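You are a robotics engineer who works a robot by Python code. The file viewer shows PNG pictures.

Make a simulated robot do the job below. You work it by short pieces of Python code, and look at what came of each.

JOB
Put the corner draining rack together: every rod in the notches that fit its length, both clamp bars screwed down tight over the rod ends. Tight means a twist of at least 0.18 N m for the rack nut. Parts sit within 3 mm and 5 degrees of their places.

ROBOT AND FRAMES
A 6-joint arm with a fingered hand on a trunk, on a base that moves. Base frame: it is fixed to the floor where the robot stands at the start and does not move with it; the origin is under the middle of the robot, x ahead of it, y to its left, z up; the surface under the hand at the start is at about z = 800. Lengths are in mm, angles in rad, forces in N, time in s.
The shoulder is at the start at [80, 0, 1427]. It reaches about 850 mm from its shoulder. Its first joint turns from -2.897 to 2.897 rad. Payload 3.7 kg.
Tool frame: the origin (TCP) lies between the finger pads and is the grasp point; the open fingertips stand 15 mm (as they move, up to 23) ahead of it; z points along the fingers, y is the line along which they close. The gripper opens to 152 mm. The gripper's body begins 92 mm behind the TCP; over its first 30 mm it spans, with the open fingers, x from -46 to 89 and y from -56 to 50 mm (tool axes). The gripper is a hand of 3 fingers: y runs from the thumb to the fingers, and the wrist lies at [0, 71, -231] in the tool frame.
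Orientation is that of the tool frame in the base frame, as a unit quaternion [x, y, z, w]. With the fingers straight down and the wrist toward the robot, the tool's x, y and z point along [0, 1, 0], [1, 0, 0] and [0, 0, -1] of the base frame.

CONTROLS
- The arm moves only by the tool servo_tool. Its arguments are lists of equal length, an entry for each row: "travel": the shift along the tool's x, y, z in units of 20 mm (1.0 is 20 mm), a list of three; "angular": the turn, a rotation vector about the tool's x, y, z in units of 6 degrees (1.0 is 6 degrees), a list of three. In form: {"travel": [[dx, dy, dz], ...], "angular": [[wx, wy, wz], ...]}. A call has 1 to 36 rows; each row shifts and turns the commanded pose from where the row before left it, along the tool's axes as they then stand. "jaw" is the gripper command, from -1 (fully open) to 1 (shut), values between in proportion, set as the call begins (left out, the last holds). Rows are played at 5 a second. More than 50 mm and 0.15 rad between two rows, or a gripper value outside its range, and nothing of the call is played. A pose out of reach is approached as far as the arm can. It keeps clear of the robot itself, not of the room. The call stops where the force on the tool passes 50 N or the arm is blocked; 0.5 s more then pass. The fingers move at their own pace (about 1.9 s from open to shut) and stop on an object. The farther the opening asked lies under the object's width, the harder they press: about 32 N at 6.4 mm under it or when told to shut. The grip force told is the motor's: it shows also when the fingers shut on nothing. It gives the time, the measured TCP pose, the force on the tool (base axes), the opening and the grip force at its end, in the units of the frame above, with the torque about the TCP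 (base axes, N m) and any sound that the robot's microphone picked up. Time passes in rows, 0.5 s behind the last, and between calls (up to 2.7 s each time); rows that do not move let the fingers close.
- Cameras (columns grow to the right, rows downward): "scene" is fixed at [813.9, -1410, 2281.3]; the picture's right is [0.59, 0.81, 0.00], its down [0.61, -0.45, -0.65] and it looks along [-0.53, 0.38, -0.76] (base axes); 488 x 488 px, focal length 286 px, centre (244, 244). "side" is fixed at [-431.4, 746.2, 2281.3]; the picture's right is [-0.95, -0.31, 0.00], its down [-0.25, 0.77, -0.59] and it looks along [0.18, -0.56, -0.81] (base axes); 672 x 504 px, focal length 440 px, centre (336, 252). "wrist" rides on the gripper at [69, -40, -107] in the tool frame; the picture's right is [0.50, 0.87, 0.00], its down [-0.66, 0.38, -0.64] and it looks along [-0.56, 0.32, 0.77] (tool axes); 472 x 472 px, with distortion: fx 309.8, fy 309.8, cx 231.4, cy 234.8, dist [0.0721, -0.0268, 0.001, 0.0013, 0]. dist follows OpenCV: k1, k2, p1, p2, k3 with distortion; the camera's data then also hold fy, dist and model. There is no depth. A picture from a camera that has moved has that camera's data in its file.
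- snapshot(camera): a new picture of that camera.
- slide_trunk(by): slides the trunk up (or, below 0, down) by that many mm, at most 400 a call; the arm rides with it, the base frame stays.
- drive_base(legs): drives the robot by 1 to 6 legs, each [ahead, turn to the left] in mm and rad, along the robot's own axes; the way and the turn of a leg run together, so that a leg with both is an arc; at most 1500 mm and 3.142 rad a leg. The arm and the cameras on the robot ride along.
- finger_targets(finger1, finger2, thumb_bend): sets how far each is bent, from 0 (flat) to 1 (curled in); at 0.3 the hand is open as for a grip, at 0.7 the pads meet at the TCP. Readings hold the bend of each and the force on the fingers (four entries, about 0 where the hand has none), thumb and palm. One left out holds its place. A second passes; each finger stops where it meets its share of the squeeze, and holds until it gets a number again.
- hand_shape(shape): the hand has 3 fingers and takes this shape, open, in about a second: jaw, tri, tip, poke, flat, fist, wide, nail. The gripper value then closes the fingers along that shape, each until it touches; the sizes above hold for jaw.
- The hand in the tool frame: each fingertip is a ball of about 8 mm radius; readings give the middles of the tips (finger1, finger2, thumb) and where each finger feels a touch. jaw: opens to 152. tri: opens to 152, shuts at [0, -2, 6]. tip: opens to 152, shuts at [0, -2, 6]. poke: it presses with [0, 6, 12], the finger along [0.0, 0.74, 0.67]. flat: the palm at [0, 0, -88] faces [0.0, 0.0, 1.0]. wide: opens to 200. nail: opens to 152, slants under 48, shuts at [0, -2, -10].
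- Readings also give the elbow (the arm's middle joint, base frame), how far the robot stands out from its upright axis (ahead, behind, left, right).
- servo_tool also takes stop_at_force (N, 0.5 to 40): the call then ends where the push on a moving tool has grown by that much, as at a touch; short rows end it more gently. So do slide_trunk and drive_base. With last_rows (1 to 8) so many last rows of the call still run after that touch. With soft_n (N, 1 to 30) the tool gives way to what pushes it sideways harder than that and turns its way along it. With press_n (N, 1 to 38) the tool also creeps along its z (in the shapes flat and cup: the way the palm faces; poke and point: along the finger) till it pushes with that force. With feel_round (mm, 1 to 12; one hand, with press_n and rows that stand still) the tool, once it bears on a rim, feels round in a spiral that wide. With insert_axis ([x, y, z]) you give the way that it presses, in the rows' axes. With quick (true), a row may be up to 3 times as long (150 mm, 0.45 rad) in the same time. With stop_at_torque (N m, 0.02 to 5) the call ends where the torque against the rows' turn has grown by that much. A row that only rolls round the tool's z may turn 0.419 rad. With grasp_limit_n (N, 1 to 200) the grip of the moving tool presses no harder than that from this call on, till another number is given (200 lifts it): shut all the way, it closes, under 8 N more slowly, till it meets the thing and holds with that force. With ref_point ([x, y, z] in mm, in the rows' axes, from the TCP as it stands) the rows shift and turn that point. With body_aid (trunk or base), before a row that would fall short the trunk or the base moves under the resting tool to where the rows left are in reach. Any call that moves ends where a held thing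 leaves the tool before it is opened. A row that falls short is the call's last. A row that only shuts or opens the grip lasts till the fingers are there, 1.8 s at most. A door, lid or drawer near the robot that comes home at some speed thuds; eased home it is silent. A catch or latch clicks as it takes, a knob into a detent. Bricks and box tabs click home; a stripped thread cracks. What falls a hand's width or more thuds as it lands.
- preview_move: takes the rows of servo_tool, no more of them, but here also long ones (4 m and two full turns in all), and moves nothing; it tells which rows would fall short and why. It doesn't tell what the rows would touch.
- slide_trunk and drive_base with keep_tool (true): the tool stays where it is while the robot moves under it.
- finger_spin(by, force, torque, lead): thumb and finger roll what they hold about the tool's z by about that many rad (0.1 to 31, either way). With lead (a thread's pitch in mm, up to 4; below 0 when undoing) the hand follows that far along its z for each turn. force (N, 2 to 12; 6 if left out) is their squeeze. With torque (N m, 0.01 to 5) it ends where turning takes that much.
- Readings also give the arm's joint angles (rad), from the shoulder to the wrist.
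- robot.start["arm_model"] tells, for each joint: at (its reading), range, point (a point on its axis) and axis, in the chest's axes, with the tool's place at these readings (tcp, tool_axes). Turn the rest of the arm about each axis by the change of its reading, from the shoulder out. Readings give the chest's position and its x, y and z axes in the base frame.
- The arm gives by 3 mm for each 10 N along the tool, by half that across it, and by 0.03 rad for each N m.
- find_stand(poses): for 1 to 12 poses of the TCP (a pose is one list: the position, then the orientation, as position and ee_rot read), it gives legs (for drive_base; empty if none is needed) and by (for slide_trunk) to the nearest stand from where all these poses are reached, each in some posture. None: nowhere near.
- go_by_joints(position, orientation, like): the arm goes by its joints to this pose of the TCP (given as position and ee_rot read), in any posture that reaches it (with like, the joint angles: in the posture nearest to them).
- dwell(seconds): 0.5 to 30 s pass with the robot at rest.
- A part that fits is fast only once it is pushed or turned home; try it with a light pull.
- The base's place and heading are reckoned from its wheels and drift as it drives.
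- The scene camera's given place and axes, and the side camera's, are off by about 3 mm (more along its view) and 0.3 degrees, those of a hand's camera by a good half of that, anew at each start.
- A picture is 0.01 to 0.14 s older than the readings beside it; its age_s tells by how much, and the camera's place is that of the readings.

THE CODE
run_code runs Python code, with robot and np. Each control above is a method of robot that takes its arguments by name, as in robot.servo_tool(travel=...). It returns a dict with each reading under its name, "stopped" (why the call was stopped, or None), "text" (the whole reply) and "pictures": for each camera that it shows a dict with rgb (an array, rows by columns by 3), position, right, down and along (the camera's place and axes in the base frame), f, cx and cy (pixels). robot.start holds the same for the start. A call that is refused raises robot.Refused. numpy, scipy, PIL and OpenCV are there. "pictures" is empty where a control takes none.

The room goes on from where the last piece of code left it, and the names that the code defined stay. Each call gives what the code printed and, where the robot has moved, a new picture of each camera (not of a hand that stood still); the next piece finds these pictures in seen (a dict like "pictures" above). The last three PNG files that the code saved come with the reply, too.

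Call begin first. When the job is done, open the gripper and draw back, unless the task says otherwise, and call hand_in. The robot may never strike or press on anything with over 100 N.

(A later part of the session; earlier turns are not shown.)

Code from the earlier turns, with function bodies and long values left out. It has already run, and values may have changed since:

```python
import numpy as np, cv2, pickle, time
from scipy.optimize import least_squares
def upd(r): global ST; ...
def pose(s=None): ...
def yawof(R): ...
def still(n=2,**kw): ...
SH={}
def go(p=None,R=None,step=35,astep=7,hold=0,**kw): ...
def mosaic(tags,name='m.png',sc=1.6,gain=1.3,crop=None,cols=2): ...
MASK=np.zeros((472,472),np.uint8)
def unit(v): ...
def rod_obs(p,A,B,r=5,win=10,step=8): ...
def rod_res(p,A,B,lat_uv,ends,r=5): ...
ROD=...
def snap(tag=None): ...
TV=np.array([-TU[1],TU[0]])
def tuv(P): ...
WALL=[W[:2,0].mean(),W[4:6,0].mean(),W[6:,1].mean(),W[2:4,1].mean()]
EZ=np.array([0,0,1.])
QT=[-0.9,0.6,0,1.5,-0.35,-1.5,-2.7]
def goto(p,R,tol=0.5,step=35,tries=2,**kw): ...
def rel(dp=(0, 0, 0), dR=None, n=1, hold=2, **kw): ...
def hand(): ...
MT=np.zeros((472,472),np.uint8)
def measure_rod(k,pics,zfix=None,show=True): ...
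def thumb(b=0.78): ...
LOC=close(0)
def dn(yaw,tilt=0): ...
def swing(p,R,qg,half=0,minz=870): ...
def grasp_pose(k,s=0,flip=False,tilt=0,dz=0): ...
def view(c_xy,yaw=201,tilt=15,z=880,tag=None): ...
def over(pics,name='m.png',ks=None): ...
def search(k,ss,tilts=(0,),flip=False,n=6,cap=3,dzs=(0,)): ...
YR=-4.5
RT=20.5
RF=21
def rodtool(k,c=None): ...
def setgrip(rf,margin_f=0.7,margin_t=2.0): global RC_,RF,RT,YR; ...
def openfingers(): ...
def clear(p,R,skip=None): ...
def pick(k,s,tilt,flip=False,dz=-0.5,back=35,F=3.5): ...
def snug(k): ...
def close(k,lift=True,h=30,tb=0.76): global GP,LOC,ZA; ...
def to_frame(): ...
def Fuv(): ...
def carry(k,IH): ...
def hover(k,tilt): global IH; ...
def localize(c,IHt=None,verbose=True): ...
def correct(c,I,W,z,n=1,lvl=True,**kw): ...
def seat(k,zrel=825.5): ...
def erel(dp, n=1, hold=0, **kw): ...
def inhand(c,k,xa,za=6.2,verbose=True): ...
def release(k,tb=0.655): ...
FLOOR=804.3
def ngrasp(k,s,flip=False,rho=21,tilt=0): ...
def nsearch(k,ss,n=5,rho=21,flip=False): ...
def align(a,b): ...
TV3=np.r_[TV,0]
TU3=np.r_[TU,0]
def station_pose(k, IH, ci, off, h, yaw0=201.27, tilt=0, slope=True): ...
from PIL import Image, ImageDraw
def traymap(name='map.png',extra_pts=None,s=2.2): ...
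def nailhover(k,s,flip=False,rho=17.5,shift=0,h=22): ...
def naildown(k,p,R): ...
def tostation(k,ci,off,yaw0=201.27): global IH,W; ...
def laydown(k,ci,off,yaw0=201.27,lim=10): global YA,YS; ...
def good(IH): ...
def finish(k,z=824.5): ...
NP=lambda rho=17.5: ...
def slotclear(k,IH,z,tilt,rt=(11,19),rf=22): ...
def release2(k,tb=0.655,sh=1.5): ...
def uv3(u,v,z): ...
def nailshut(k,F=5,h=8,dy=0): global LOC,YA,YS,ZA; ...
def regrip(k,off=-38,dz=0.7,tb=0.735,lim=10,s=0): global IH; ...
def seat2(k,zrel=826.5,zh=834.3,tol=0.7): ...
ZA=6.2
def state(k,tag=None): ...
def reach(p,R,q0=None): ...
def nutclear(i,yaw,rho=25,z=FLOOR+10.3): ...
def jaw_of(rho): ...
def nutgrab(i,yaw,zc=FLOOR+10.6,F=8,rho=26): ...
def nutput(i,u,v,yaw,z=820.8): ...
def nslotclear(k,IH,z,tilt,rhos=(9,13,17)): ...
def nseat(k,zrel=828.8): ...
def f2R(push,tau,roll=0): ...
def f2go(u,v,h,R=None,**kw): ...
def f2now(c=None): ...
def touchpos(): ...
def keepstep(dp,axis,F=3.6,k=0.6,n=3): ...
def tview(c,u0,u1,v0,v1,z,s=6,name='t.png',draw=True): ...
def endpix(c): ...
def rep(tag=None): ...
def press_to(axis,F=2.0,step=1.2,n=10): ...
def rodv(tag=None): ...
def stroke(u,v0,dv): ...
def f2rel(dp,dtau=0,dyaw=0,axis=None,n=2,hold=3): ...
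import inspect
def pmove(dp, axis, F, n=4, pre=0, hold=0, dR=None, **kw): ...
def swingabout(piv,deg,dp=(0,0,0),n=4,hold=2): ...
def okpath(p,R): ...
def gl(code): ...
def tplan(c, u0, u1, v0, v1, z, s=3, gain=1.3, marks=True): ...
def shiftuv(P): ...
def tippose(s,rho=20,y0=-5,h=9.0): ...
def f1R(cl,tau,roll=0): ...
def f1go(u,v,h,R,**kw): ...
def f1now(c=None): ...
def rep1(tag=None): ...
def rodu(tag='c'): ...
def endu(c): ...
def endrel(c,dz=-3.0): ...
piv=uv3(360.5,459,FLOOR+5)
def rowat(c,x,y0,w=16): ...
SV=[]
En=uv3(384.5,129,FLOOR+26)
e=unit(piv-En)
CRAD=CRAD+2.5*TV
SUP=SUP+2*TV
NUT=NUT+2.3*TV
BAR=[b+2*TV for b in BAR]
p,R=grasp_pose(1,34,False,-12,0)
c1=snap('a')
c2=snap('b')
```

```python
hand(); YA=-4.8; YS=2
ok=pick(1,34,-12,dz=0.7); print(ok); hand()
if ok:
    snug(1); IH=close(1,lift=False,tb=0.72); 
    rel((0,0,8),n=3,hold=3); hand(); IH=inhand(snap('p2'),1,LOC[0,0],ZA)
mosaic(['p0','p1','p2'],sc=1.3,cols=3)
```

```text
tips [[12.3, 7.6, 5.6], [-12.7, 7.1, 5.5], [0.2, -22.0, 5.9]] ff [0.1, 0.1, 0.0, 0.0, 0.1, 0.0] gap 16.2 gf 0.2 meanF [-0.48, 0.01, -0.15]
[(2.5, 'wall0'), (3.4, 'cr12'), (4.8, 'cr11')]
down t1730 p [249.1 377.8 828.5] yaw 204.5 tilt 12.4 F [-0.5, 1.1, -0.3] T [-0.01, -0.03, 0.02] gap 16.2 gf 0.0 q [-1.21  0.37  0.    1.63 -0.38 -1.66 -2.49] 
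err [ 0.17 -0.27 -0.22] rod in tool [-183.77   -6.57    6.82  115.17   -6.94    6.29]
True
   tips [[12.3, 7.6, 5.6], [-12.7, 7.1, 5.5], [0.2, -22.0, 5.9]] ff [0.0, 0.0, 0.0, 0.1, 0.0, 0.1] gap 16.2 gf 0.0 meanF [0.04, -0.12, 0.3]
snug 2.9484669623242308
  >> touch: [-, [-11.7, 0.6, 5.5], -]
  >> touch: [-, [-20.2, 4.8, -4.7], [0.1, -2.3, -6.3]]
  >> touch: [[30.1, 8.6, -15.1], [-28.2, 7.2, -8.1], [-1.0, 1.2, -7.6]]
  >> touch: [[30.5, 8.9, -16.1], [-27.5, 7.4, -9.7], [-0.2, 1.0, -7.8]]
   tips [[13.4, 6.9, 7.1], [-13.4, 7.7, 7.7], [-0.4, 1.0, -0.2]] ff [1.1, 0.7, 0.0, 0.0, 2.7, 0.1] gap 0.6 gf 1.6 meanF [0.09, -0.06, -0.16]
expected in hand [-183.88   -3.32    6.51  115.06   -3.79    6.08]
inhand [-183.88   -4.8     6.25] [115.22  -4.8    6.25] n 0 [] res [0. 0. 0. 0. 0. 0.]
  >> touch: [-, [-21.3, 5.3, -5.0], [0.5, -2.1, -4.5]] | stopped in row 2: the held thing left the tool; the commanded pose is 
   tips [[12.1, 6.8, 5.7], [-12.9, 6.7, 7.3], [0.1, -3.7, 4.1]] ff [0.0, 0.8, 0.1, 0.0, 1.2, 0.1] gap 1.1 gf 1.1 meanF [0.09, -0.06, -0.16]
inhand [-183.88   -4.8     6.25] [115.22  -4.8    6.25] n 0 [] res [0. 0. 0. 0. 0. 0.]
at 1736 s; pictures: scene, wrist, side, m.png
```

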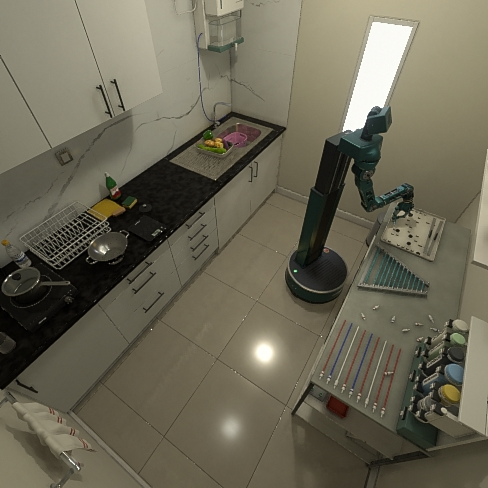

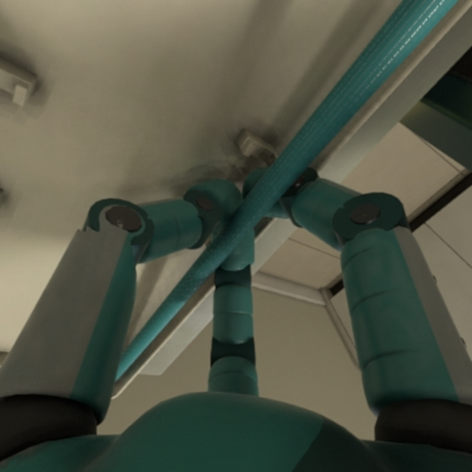

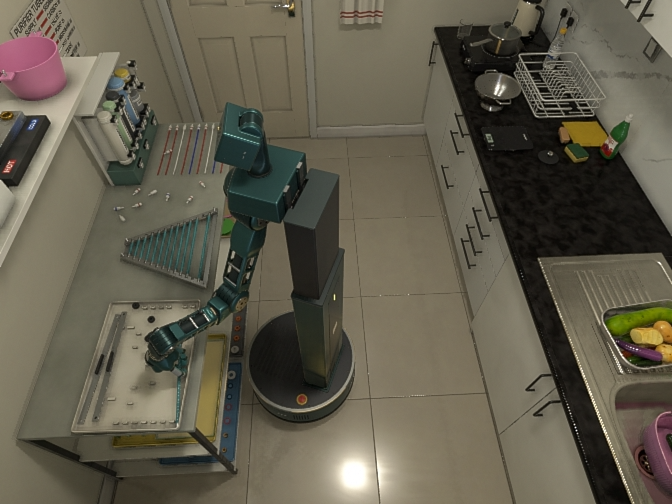

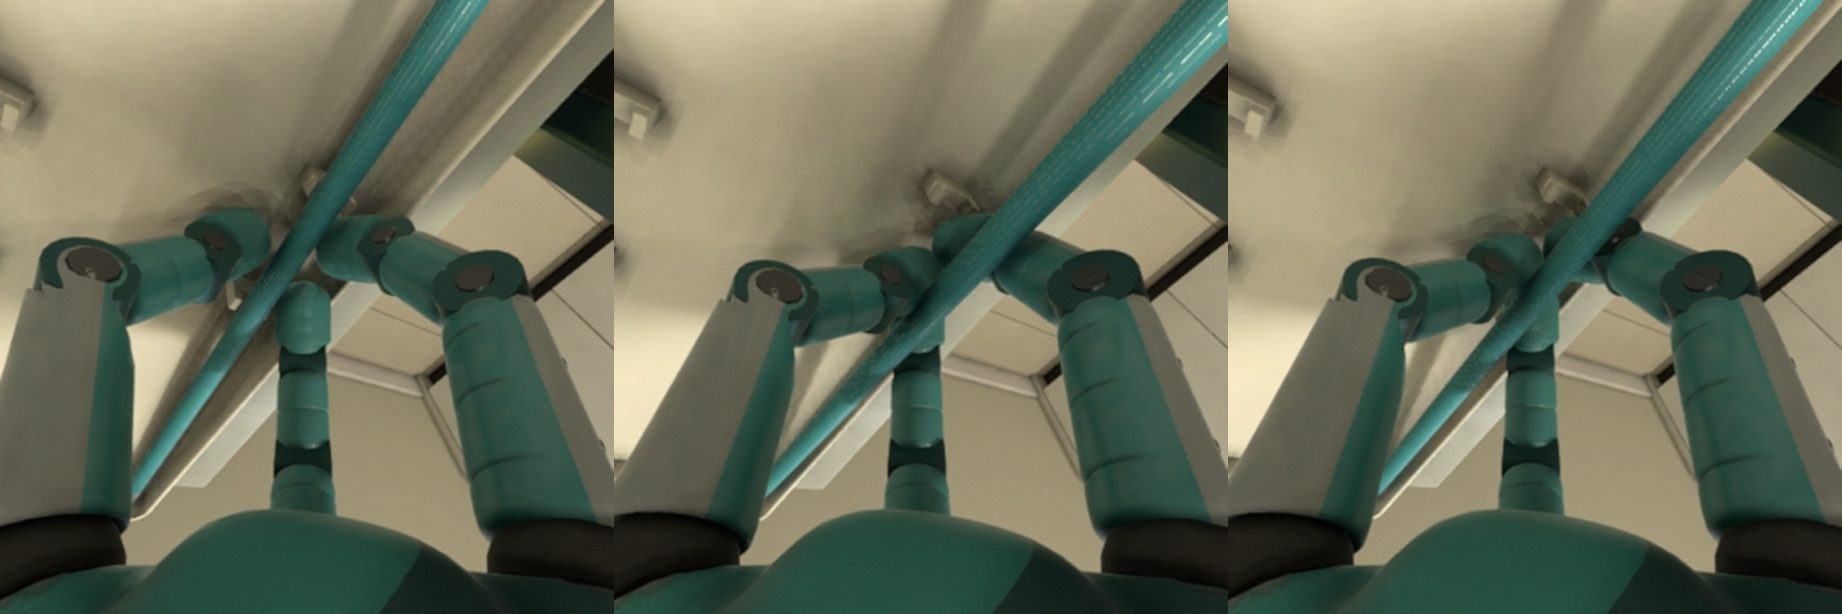

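```python
p,R=grasp_pose(1,34,False,-12,0.7); goto(p-R[:,1]*1.0,R,step=3,tries=1); hand(); snap('p0')
for i,b in enumerate((0.70,0.68,0.665,0.65,0.63)):
    thumb(b); hand(); snap('q%d'%i)
mosaic(['p0','q0','q1','q2','q3','q4'],sc=1.2,cols=3)
```

```text
tips [[12.1, 6.8, 5.7], [-12.3, 6.8, 7.5], [-0.1, -5.4, 6.2]] ff [0.0, 0.5, 0.1, 0.0, 0.8, 0.0] gap 1.9 gf 0.2 meanF [-0.09, -0.31, 0.13]
  >> touch: [[28.4, 8.2, -10.7], [-15.0, 4.5, -2.2], [-0.9, -0.5, -3.1]]
   tips [[12.1, 6.8, 5.7], [-12.3, 6.8, 7.5], [0.5, -3.6, 4.2]] ff [0.6, 1.6, 0.0, 0.0, 2.6, 0.1] gap 1.0 gf 2.3 meanF [-0.1, 0.08, -0.15]
  >> touch: [[28.4, 6.8, -10.9], [-20.0, 5.2, -5.6], [0.2, -3.1, -6.1]]
   tips [[12.1, 6.8, 5.7], [-11.5, 7.0, 6.0], [0.0, -4.1, 3.8]] ff [0.8, 0.7, 0.0, 0.0, 1.6, 0.0] gap 1.5 gf 1.6 meanF [0.11, 0.15, -0.18]
  >> touch: [-, -, [-0.1, -10.8, 7.4]]
   tips [[12.1, 6.8, 5.7], [-11.5, 7.0, 6.0], [-0.3, -18.1, 6.6]] ff [0.1, 0.2, 0.0, 0.0, 0.9, 0.0] gap 13.2 gf 0.4 meanF [-0.05, -0.02, -0.23]
   tips [[12.1, 6.8, 5.7], [-11.5, 7.0, 6.0], [-0.6, -20.2, 6.5]] ff [0.2, 0.2, 0.1, 0.0, 0.0, 0.0] gap 15.2 gf 0.0 meanF [0.13, 0.04, 0.09]
   tips [[12.1, 6.8, 5.7], [-11.5, 7.0, 6.0], [0.0, -22.4, 6.6]] ff [0.2, 0.1, 0.1, 0.1, 0.1, 0.0] gap 15.8 gf 0.0 meanF [-0.27, -0.24, 0.22]
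at 1743 s; pictures: scene, wrist, side, m.png
```

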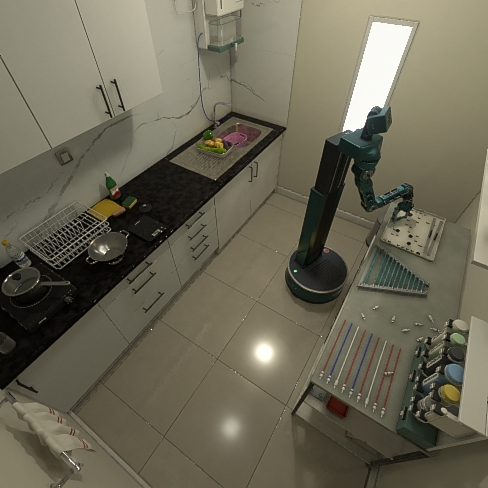

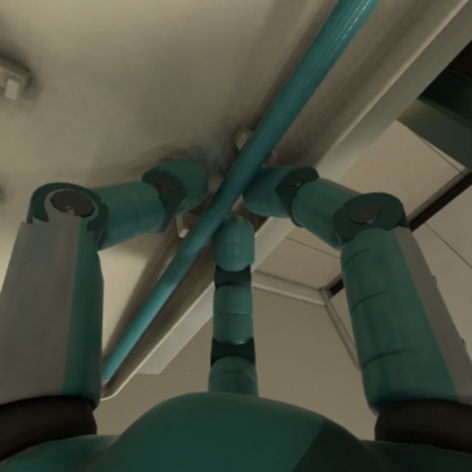

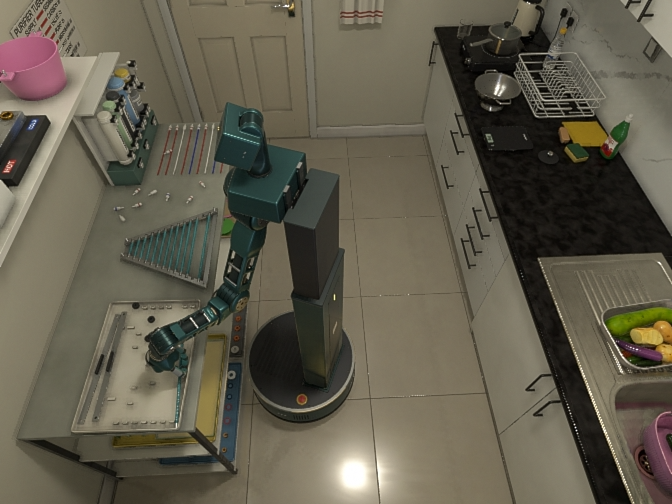

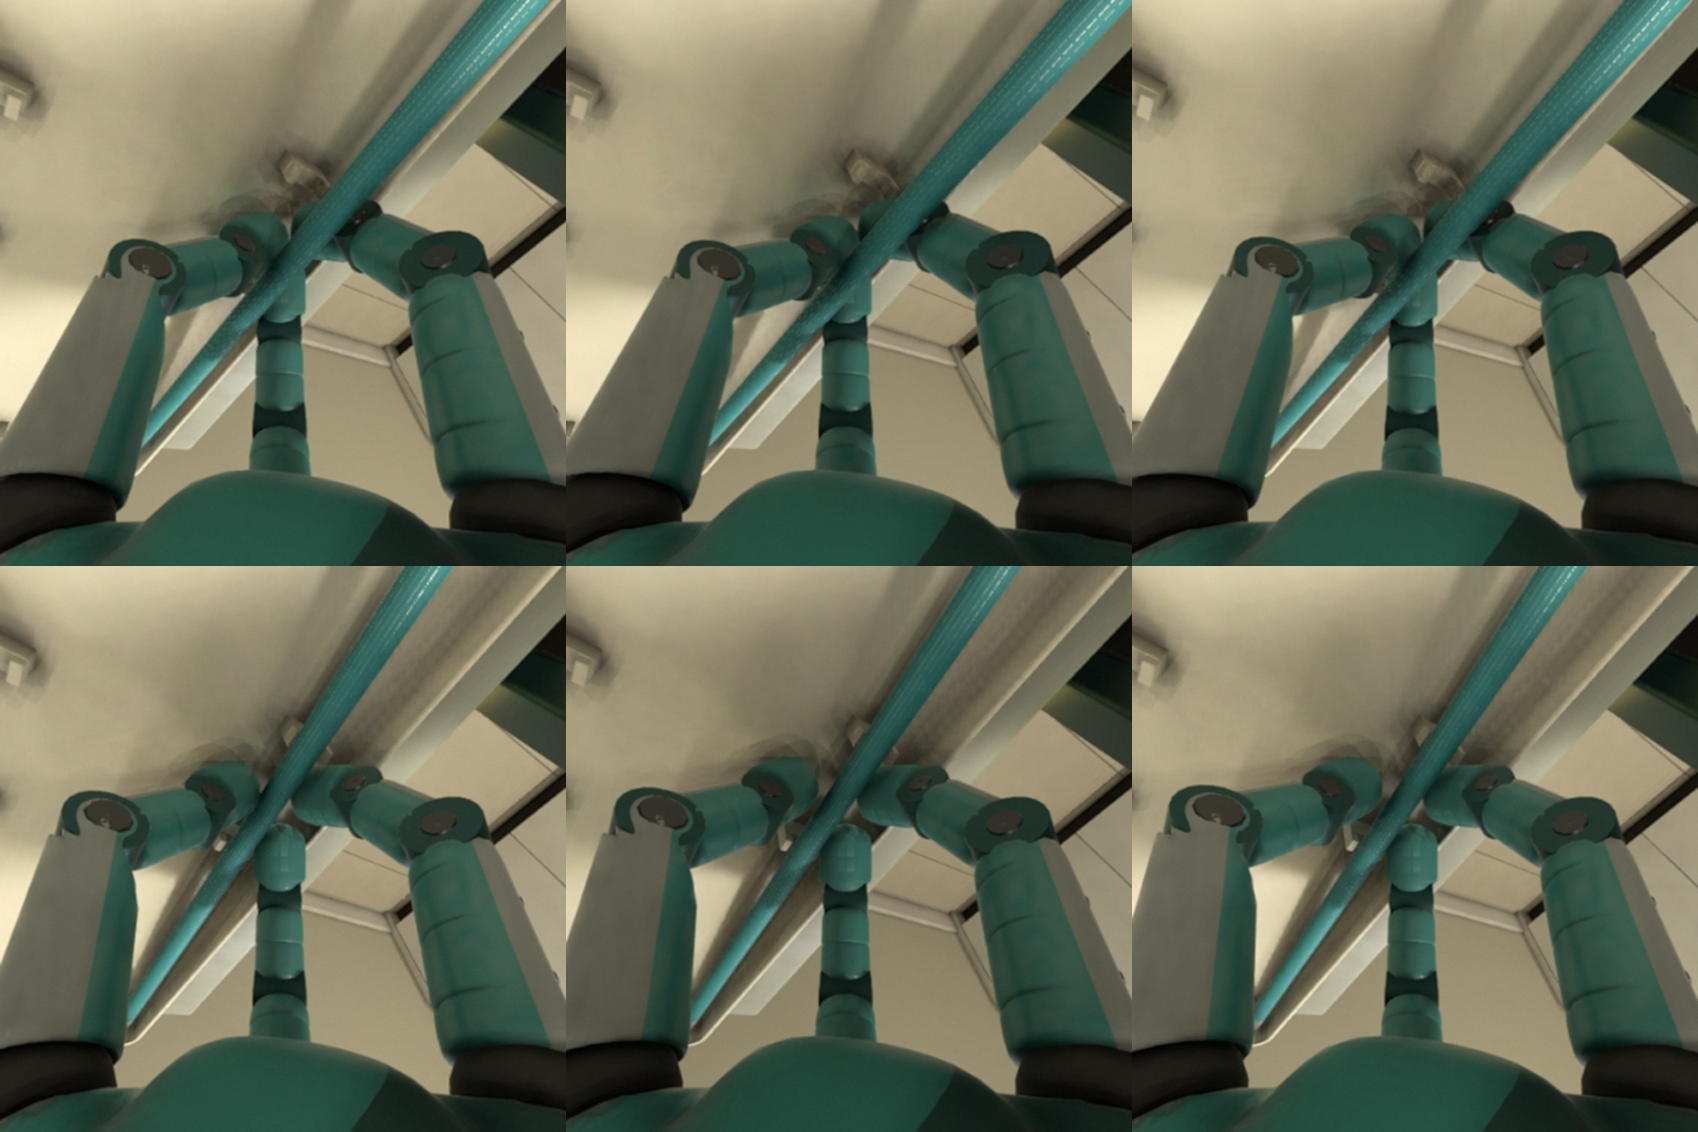

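```python
c=snap('a'); c['mask']=MASK; old=ROD[1].copy(); print(rodtool(1,c)); I=inhand(c,1,LOC[0,0],6.3); Wd=I@c['pose'][1].T+c['pose'][0]; print(tuv(Wd),Wd[:,2]-FLOOR)
measure_rod(1,[c]); print(rodtool(1,c)); A,B=ROD[1]
for v in (236,288):
    t=(v-tuv(B)[1])/(tuv(A)[1]-tuv(B)[1]); Q=B+t*(A-B); print(v,tuv(Q),Q[2]-FLOOR)
print(tuv(CRAD[11]),tuv(CRAD[12]))
mosaic(['a','p0'],sc=4,crop=(140,90,330,290))
```

```text
[-182.31   -6.03    8.08  116.63   -6.41    7.44]
inhand [-183.88   -6.03    6.33] [115.22  -6.29   6.36] n 23 [] res [-0.   -0.    0.07 -0.69  0.   -0.02]
[[362.36 446.49]
 [383.31 148.7 ]] [ 7.48 25.9 ]
rod 1 moved [-1.17  1.25  0.   -1.01  1.15  0.  ] uv [361.48 446.39 382.78 148.65] n [(28, [0])] rms 0.06
[-183.93   -5.49    8.09  115.17   -5.98    7.44]
236 [376.53 236.  ] 19.326837465402946
288 [372.81 288.  ] 16.000612676055994
[374.21 287.83] [373.35 235.91]
at 1743 s; pictures: m.png
```

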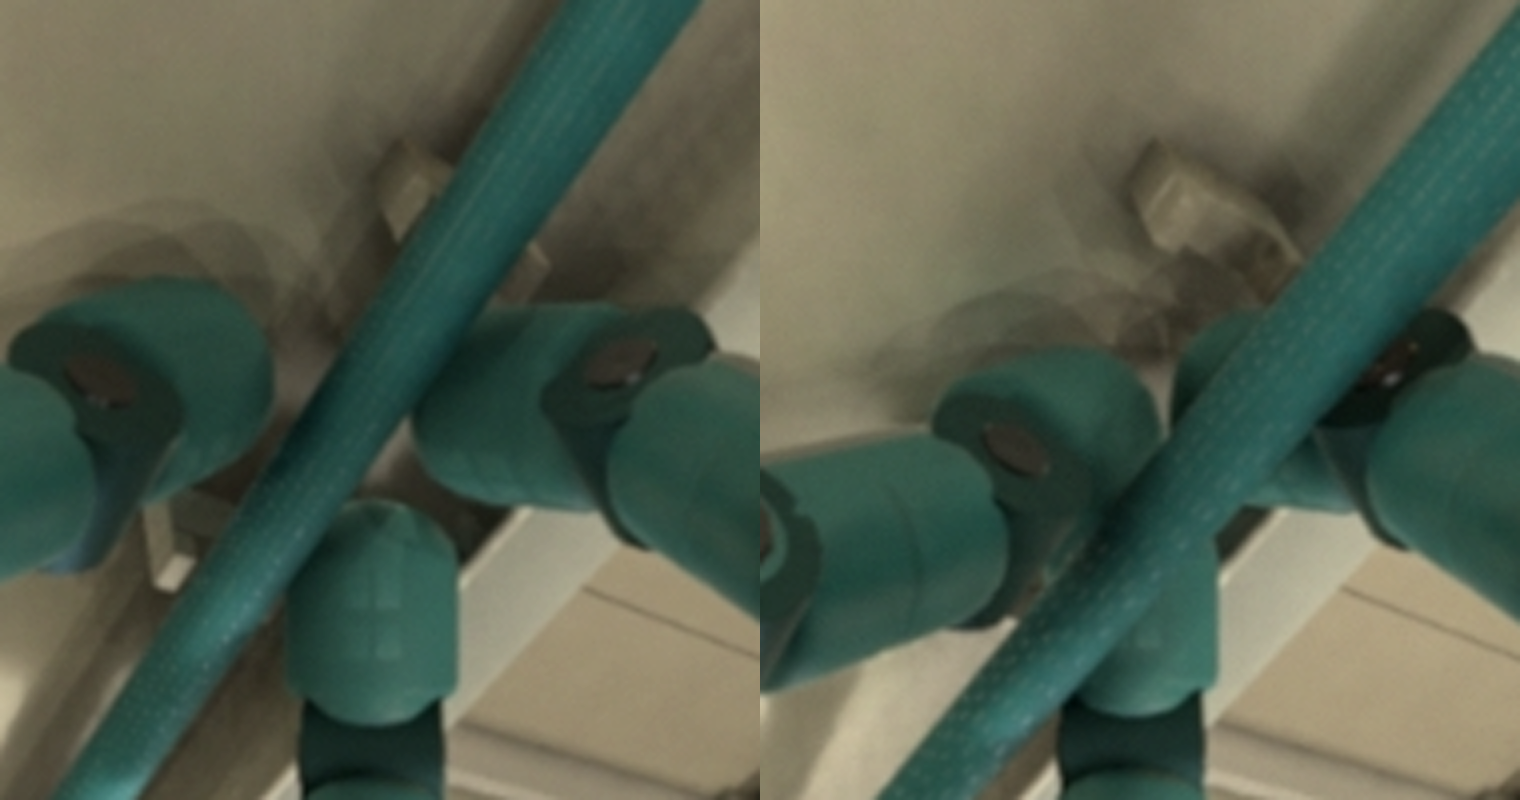

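```python
R=pose()[1]; erel(R[:,1]*1.2,hold=1); erel(-R[:,2]*14,n=3,hold=0); erel((0,0,30),n=2,hold=0)
setgrip(22,0.5,1.0); YA=0.8; YS=2; openfingers(); openfingers()
V=[]
for i,(u,v,tl) in enumerate([(330,200,25),(430,200,-5),(335,330,25),(430,330,-5)]):
    c=view(uv3(u,v,0)[:2],yaw=201,tilt=tl,z=872,tag='v%d'%i); c['mask']=MASK; V.append(c)
def measure_free(k,pics,w=0.1):
    A,B=ROD[k]; L=322-22*k-0.9
    for it,win in enumerate((14,10,10)):
        ob=[rod_obs(c,A,B,r=4.7,win=win,step=8) for c in pics]
        def f(x):
            out=[rod_res(c,x[:3],x[3:],[l[3] for l in o[0]],o[1],4.7) for c,o in zip(pics,ob)]
            out.append([(np.linalg.norm(x[:3]-x[3:])-L)*1.0,(x[2]-FLOOR-6.1)*2,(x[5]-ROD[k][1,2])*w]); out.append((x-ROD[k].ravel())*0.02)
            return np.concatenate(out)
        r=least_squares(f,np.r_[A,B],loss='soft_l1',f_scale=0.5); A,B=r.x.reshape(2,3)
    print(tuv(np.array([A,B])).ravel(),A[2]-FLOOR,B[2]-FLOOR,[(len(o[0]),list(o[1])) for o in ob],'rms %.2f'%np.sqrt(np.mean(r.fun**2))); return np.array([A,B])
measure_free(1,V[:2]); measure_free(1,V[2:]); ROD[1]=measure_free(1,V); over(V[:2],'a.png'); over(V[2:],'b.png')
search(1,[-8,-6,-4,-2,0],tilts=(0,-8,-15,-22),n=6); search(1,[-34,-30,-26],tilts=(-8,-15,-22),n=3); search(1,[100,130],tilts=(0,),n=3)
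```

```text
[363.   444.28 384.27 146.58] 6.097777488779229 25.55553795336982 [(23, [0]), (27, [0])] rms 0.16
[362.46 443.72 385.04 146.21] 6.171646554064637 27.09063914113517 [(12, [0]), (15, [0])] rms 0.16
[362.76 443.77 384.44 146.08] 6.304842317309635 25.62702129273009 [(23, [0]), (27, [0]), (12, [0]), (15, [0])] rms 0.19
1 (1.1, -6, -22, 0, [(1.1, 'wall0'), (2.9, 'cr11'), (28.4, 'cr9')])
1 (1.0, -8, -22, 0, [(1.0, 'wall0'), (2.0, 'cr11'), (28.4, 'cr9')])
1 (0.9, -4, -22, 0, [(0.9, 'cr11'), (1.3, 'wall0'), (28.4, 'cr9')])
1 (0.3, -4, -15, 0, [(0.3, 'wall0'), (1.0, 'cr11'), (27.5, 'cr12')])
1 (0.1, -6, -15, 0, [(0.1, 'wall0'), (2.2, 'cr11'), (29.0, 'cr12')])
1 (0.0, -8, -15, 0, [(0.0, 'wall0'), (1.1, 'cr11'), (30.6, 'cr12')])
1 (0.0, -26, -22, 0, [(0.0, 'wall0'), (4.7, 'cr11'), (31.9, 'cr9')])
1 (-0.2, -30, -22, 0, [(-0.2, 'wall0'), (7.7, 'cr11'), (33.7, 'cr9')])
1 (-0.4, -34, -22, 0, [(-0.4, 'wall0'), (10.6, 'cr11'), (35.8, 'cr9')])
1 (7.3, 100, 0, 0, [(7.3, 'wall0'), (9.6, 'cr12'), (22.4, 'cr17')])
1 (2.4, 130, 0, 0, [(2.4, 'cr17'), (9.6, 'nut2'), (10.2, 'wall0')])
at 1754 s; pictures: scene, wrist, side, a.png, b.png
```

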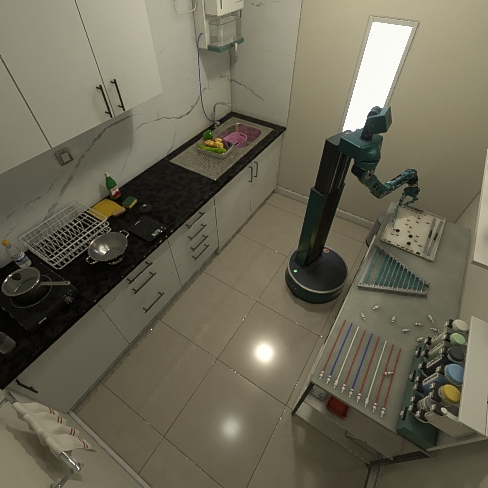

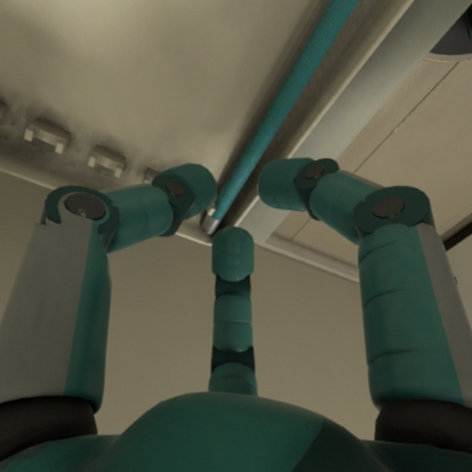

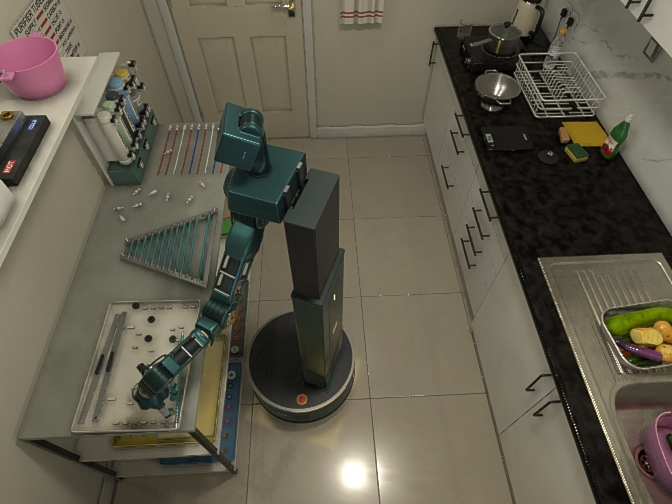

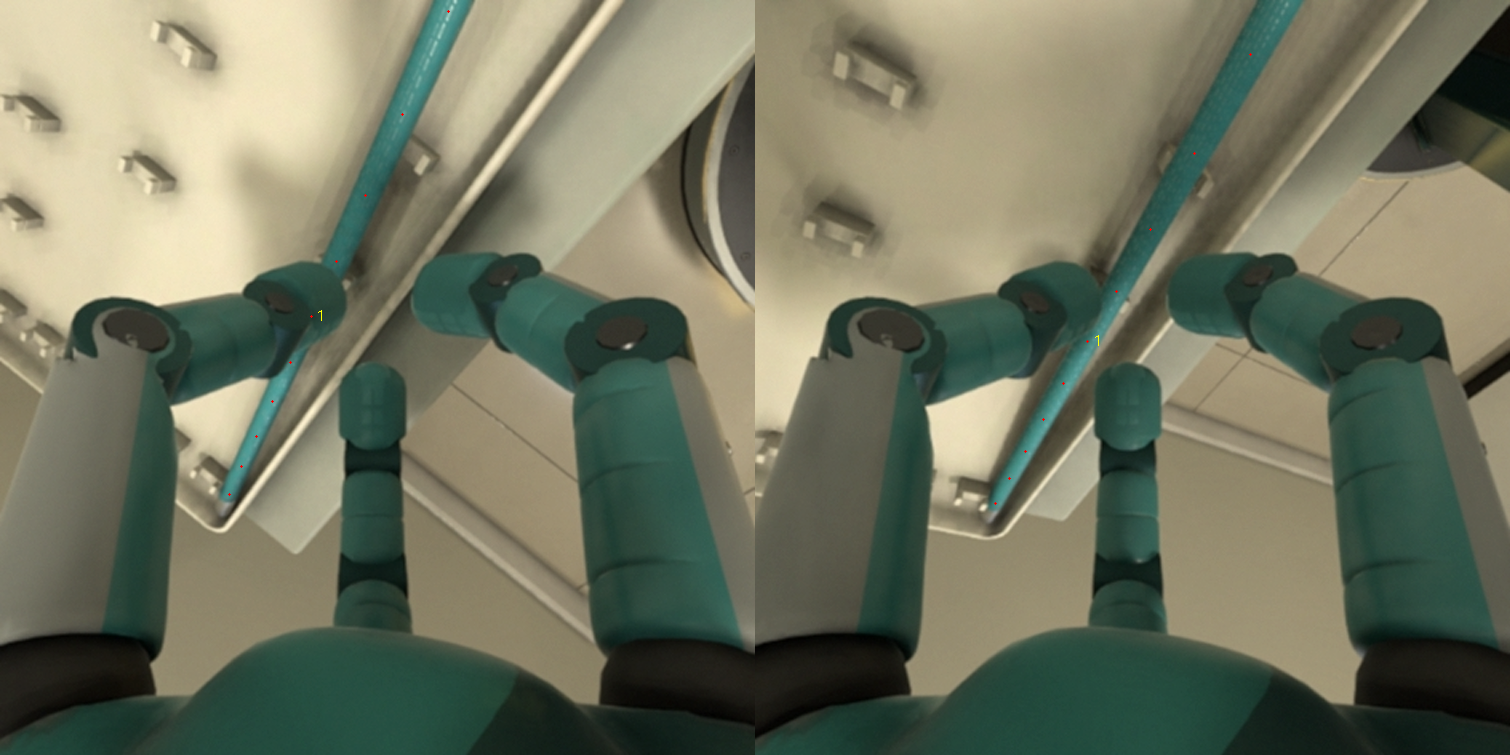

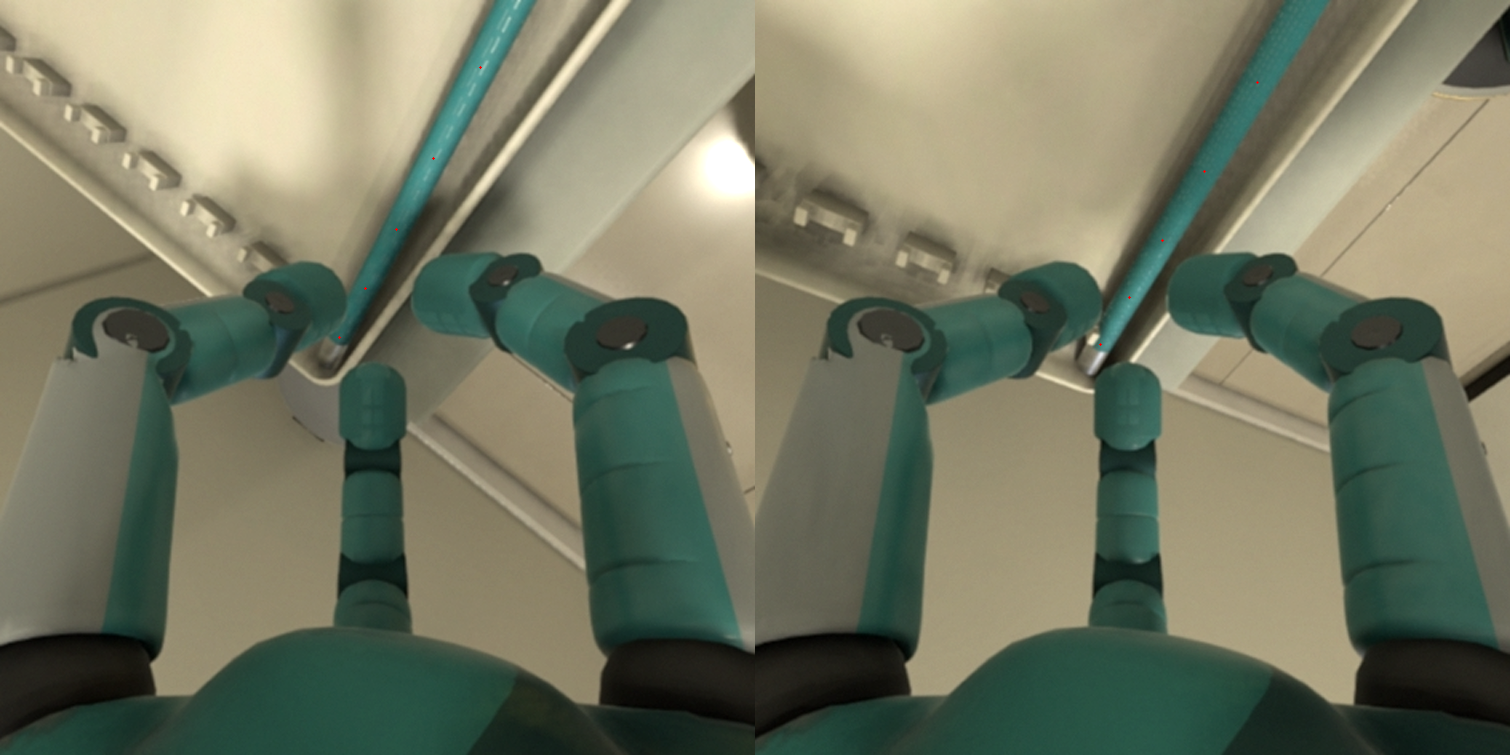

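```python
p,R=grasp_pose(1,-6,False,-22,1.2); print(reach(p,R),reach(p+[0,0,35],R))
ok=pick(1,-6,-22,dz=1.2); print(ok); hand()
if ok:
    snug(1); IH=close(1,lift=False,tb=0.735); print(good(IH))
mosaic(['p0','p1'],sc=1.6)
```

```text
(0.0, array([-1.2 ,  0.56,  0.  ,  1.3 , -0.26, -1.66, -2.45])) (0.0, array([-1.2 ,  0.58,  0.  ,  1.39, -0.26, -1.78, -2.48]))
[(1.6, 'wall0'), (3.0, 'cr11'), (28.8, 'cr9')]
down t1758 p [239.2 415.9 826.8] yaw 203.8 tilt 22.2 F [1.3, 0.3, -0.2] T [-0.05, -0.01, 0.0] gap 18.7 gf 0.7 q [-1.2   0.56  0.    1.3  -0.27 -1.67 -2.44] 
err [ 0.1  -0.73 -0.01] rod in tool [-144.31   -2.33    6.02  154.78   -3.39    8.22]
True
   tips [[18.0, 10.8, 5.7], [-18.5, 11.0, 6.6], [0.6, -18.2, 6.0]] ff [0.1, 1.0, 0.0, 0.1, 0.0, 0.1] gap 18.7 gf 0.7 meanF [0.27, 0.36, -0.01]
snug 2.543202807430207
  >> touch: [[18.5, 4.2, 5.9], [-20.2, 4.1, 5.9], -]
  >> touch: [[19.3, 4.9, 6.9], [-21.1, 6.1, 7.0], [-0.2, -5.9, 6.4]]
   tips [[19.2, 11.4, 5.4], [-21.8, 11.6, 6.6], [-0.2, -10.6, 7.4]] ff [3.7, 2.8, 0.0, 0.0, 6.8, 0.1] gap 14.1 gf 6.5 meanF [-1.25, -0.13, 0.38]
expected in hand [-144.33    0.56    6.06  154.76   -0.27    7.75]
inhand [-144.33    3.12    6.65] [154.71  -2.96   7.18] n 22 [0] res [ 0.   -0.    0.    0.04 -0.31  0.06 -0.41]
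Traceback (most recent call last):
  File "code238", line 4, in <module>
    snug(1); IH=close(1,lift=False,tb=0.735); print(good(IH))
                                                    ~~~~^^^^
  File "code98", line 3, in good
    ff=ST['finger forces']; g=IH[0]+(IH[1]-IH[0])*(-IH[0,0]/(IH[1,0]-IH[0,0]))
                              ~~^^^
TypeError: 'NoneType' object is not subscriptable
at 1762 s; pictures: scene, wrist, side
```

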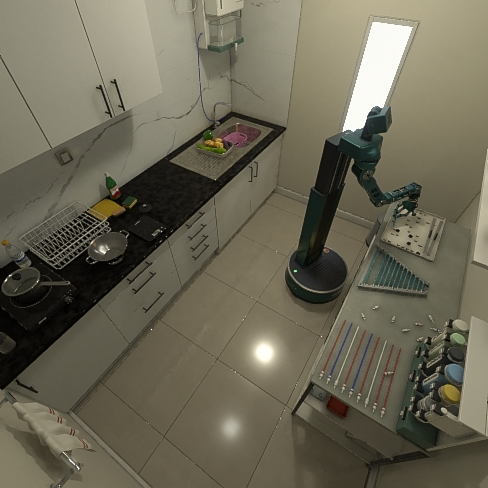

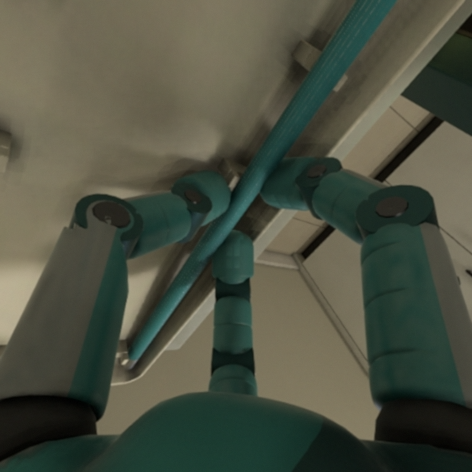

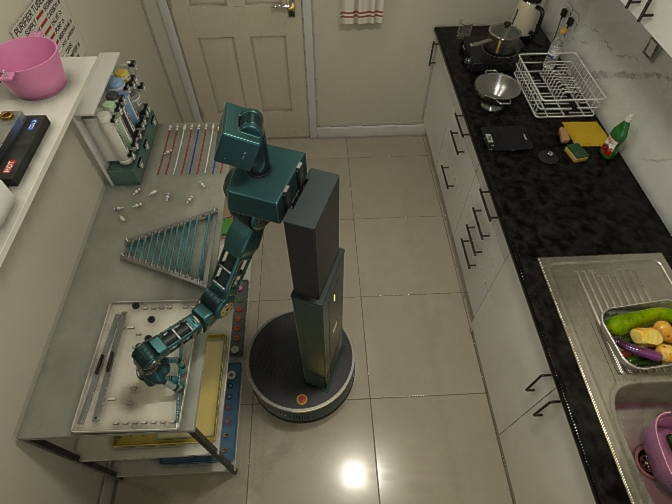

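```python
rel(EZ*6-TV3*2,n=3,hold=2); hand(); IH=inhand(snap('p1'),1,LOC[0,0],ZA)
rel(EZ*26,n=5,hold=3); hand(); IH=inhand(snap('p2'),1,LOC[0,0],ZA); print(good(IH)); mosaic(['p1','p2'],sc=1.6)
```

```text
>> touch: [[18.7, 3.9, 8.7], [-19.1, 4.3, 6.4], [0.6, -5.9, 7.0]]
   tips [[19.6, 10.9, 6.8], [-18.4, 10.6, 6.8], [-0.2, -10.6, 7.4]] ff [3.4, 4.5, 0.0, 0.0, 8.3, 0.0] gap 13.6 gf 8.1 meanF [-0.35, 0.18, -0.48]
inhand [-144.35    0.67    3.66] [154.66  -2.34  10.3 ] n 22 [0] res [-0.02 -0.   -0.04 -0.02 -0.79  0.74 -0.2 ]
  >> touch: [[17.5, 3.4, 7.4], [-17.1, 3.8, 6.4], [0.1, -5.8, 7.2]]
   tips [[17.8, 11.6, 7.4], [-17.8, 10.6, 6.4], [-0.2, -10.6, 7.4]] ff [3.8, 4.2, 0.1, 0.1, 8.3, 0.0] gap 13.6 gf 8.0 meanF [-0.35, -0.15, -0.54]
inhand [-144.34   -1.1     4.79] [154.72  -1.46   9.16] n 22 [0] res [-0.02 -0.   -0.03  0.04 -1.04  0.49 -0.02]
True
at 1765 s; pictures: scene, wrist, side, m.png
```

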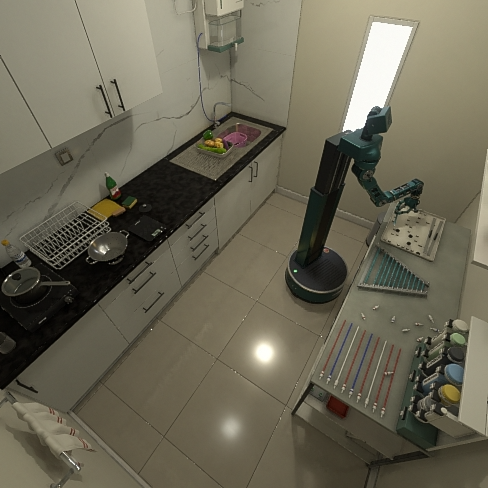

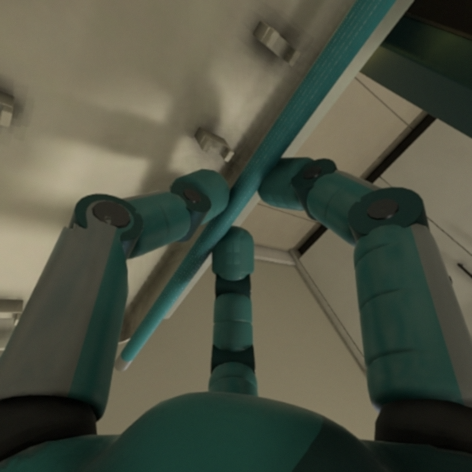

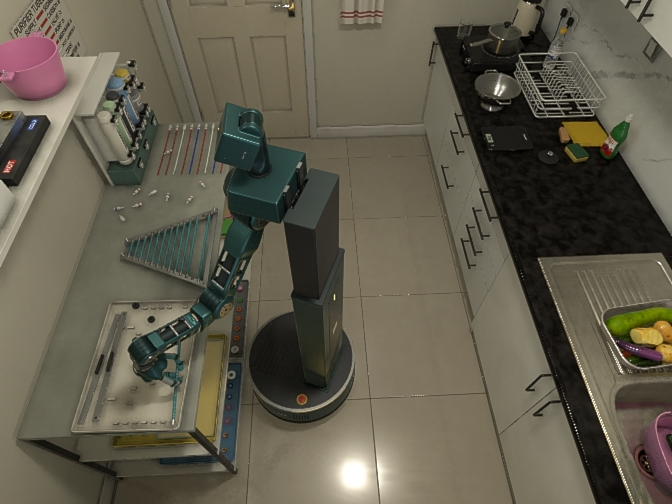

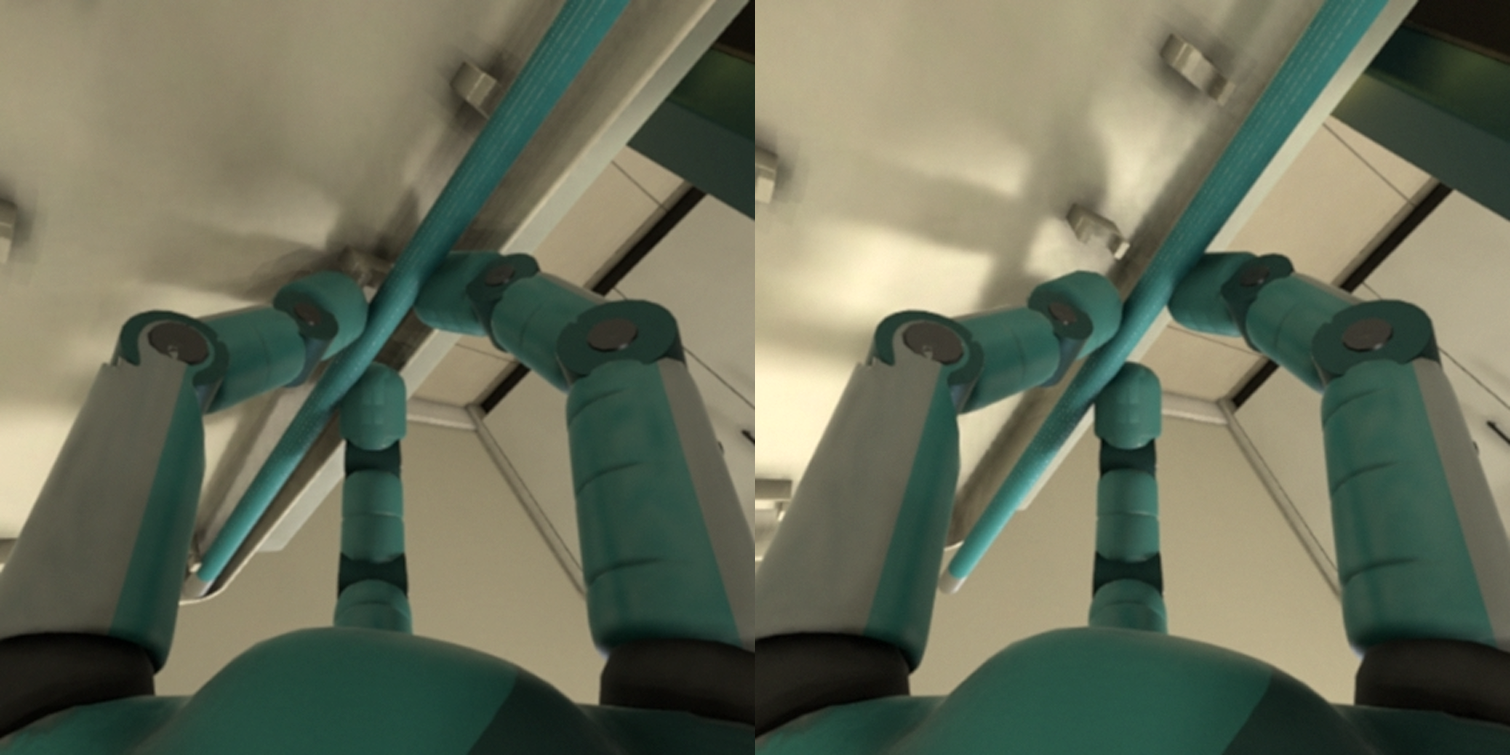

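```python
YA=-1.1; VB=0.2
carry(1,IH); print(good(inhand(snap(),1,LOC[0,0],ZA)))
hover(1,7); print([ (t,slotclear(1,IH,827.2,t)) for t in (4,7,10)]); c,I,W=state(1,'p1'); mosaic(['p0','p1'],sc=1.8)
```

```text
>> touch: [[18.3, 3.6, 8.5], [-18.1, 4.4, 7.1], [-0.3, -6.1, 6.9]]
  >> touch: [[18.3, 4.1, 8.3], [-18.1, 3.8, 7.5], [0.2, -6.0, 7.1]]
   tips [[17.5, 10.0, 6.8], [-17.2, 9.5, 5.8], [-0.2, -10.6, 7.4]] ff [3.8, 4.4, 0.0, 0.0, 7.9, 0.0] gap 13.3 gf 7.7 meanF [-0.35, -0.15, -0.54]
inhand [-144.34   -2.16    5.09] [154.73  -0.97   8.74] n 14 [0] res [-0.02 -0.   -0.03 -0.04 -0.24  0.41  0.08]
True
inhand [-144.34   -2.06    5.34] [154.74  -0.48   8.45] n 8 [0] res [-0.01 -0.   -0.02 -0.05 -0.1   0.35  0.11]
inhand [-144.34   -1.89    5.26] [154.74  -1.14   8.56] n 22 [0] res [-0.01 -0.   -0.02 -0.04 -0.21  0.37  0.05]
in frame [  -1.58  150.39  838.4     1.23 -148.69  836.97]
 t1781 p [447.3 -96.9 843.8] yaw 201.9 tilt 7.2 F [-0.2, 0.2, -1.1] T [-0.02, 0.01, -0.03] gap 13.3 gf 7.9 q [ 0.45  0.08  0.    2.03  0.57 -1.49  2.45] 
[(4, [(0, -1.2), (2, -4.8)]), (7, [(0, -1.7), (2, -4.0)]), (10, [(0, -2.3), (2, -3.0)])]
  rod ends u [-1.59  1.23] v mid 0.85 z [838.42 836.95] inhand [-1.89  5.24 -1.14  8.58]
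at 1781 s; pictures: scene, wrist, side, m.png
```

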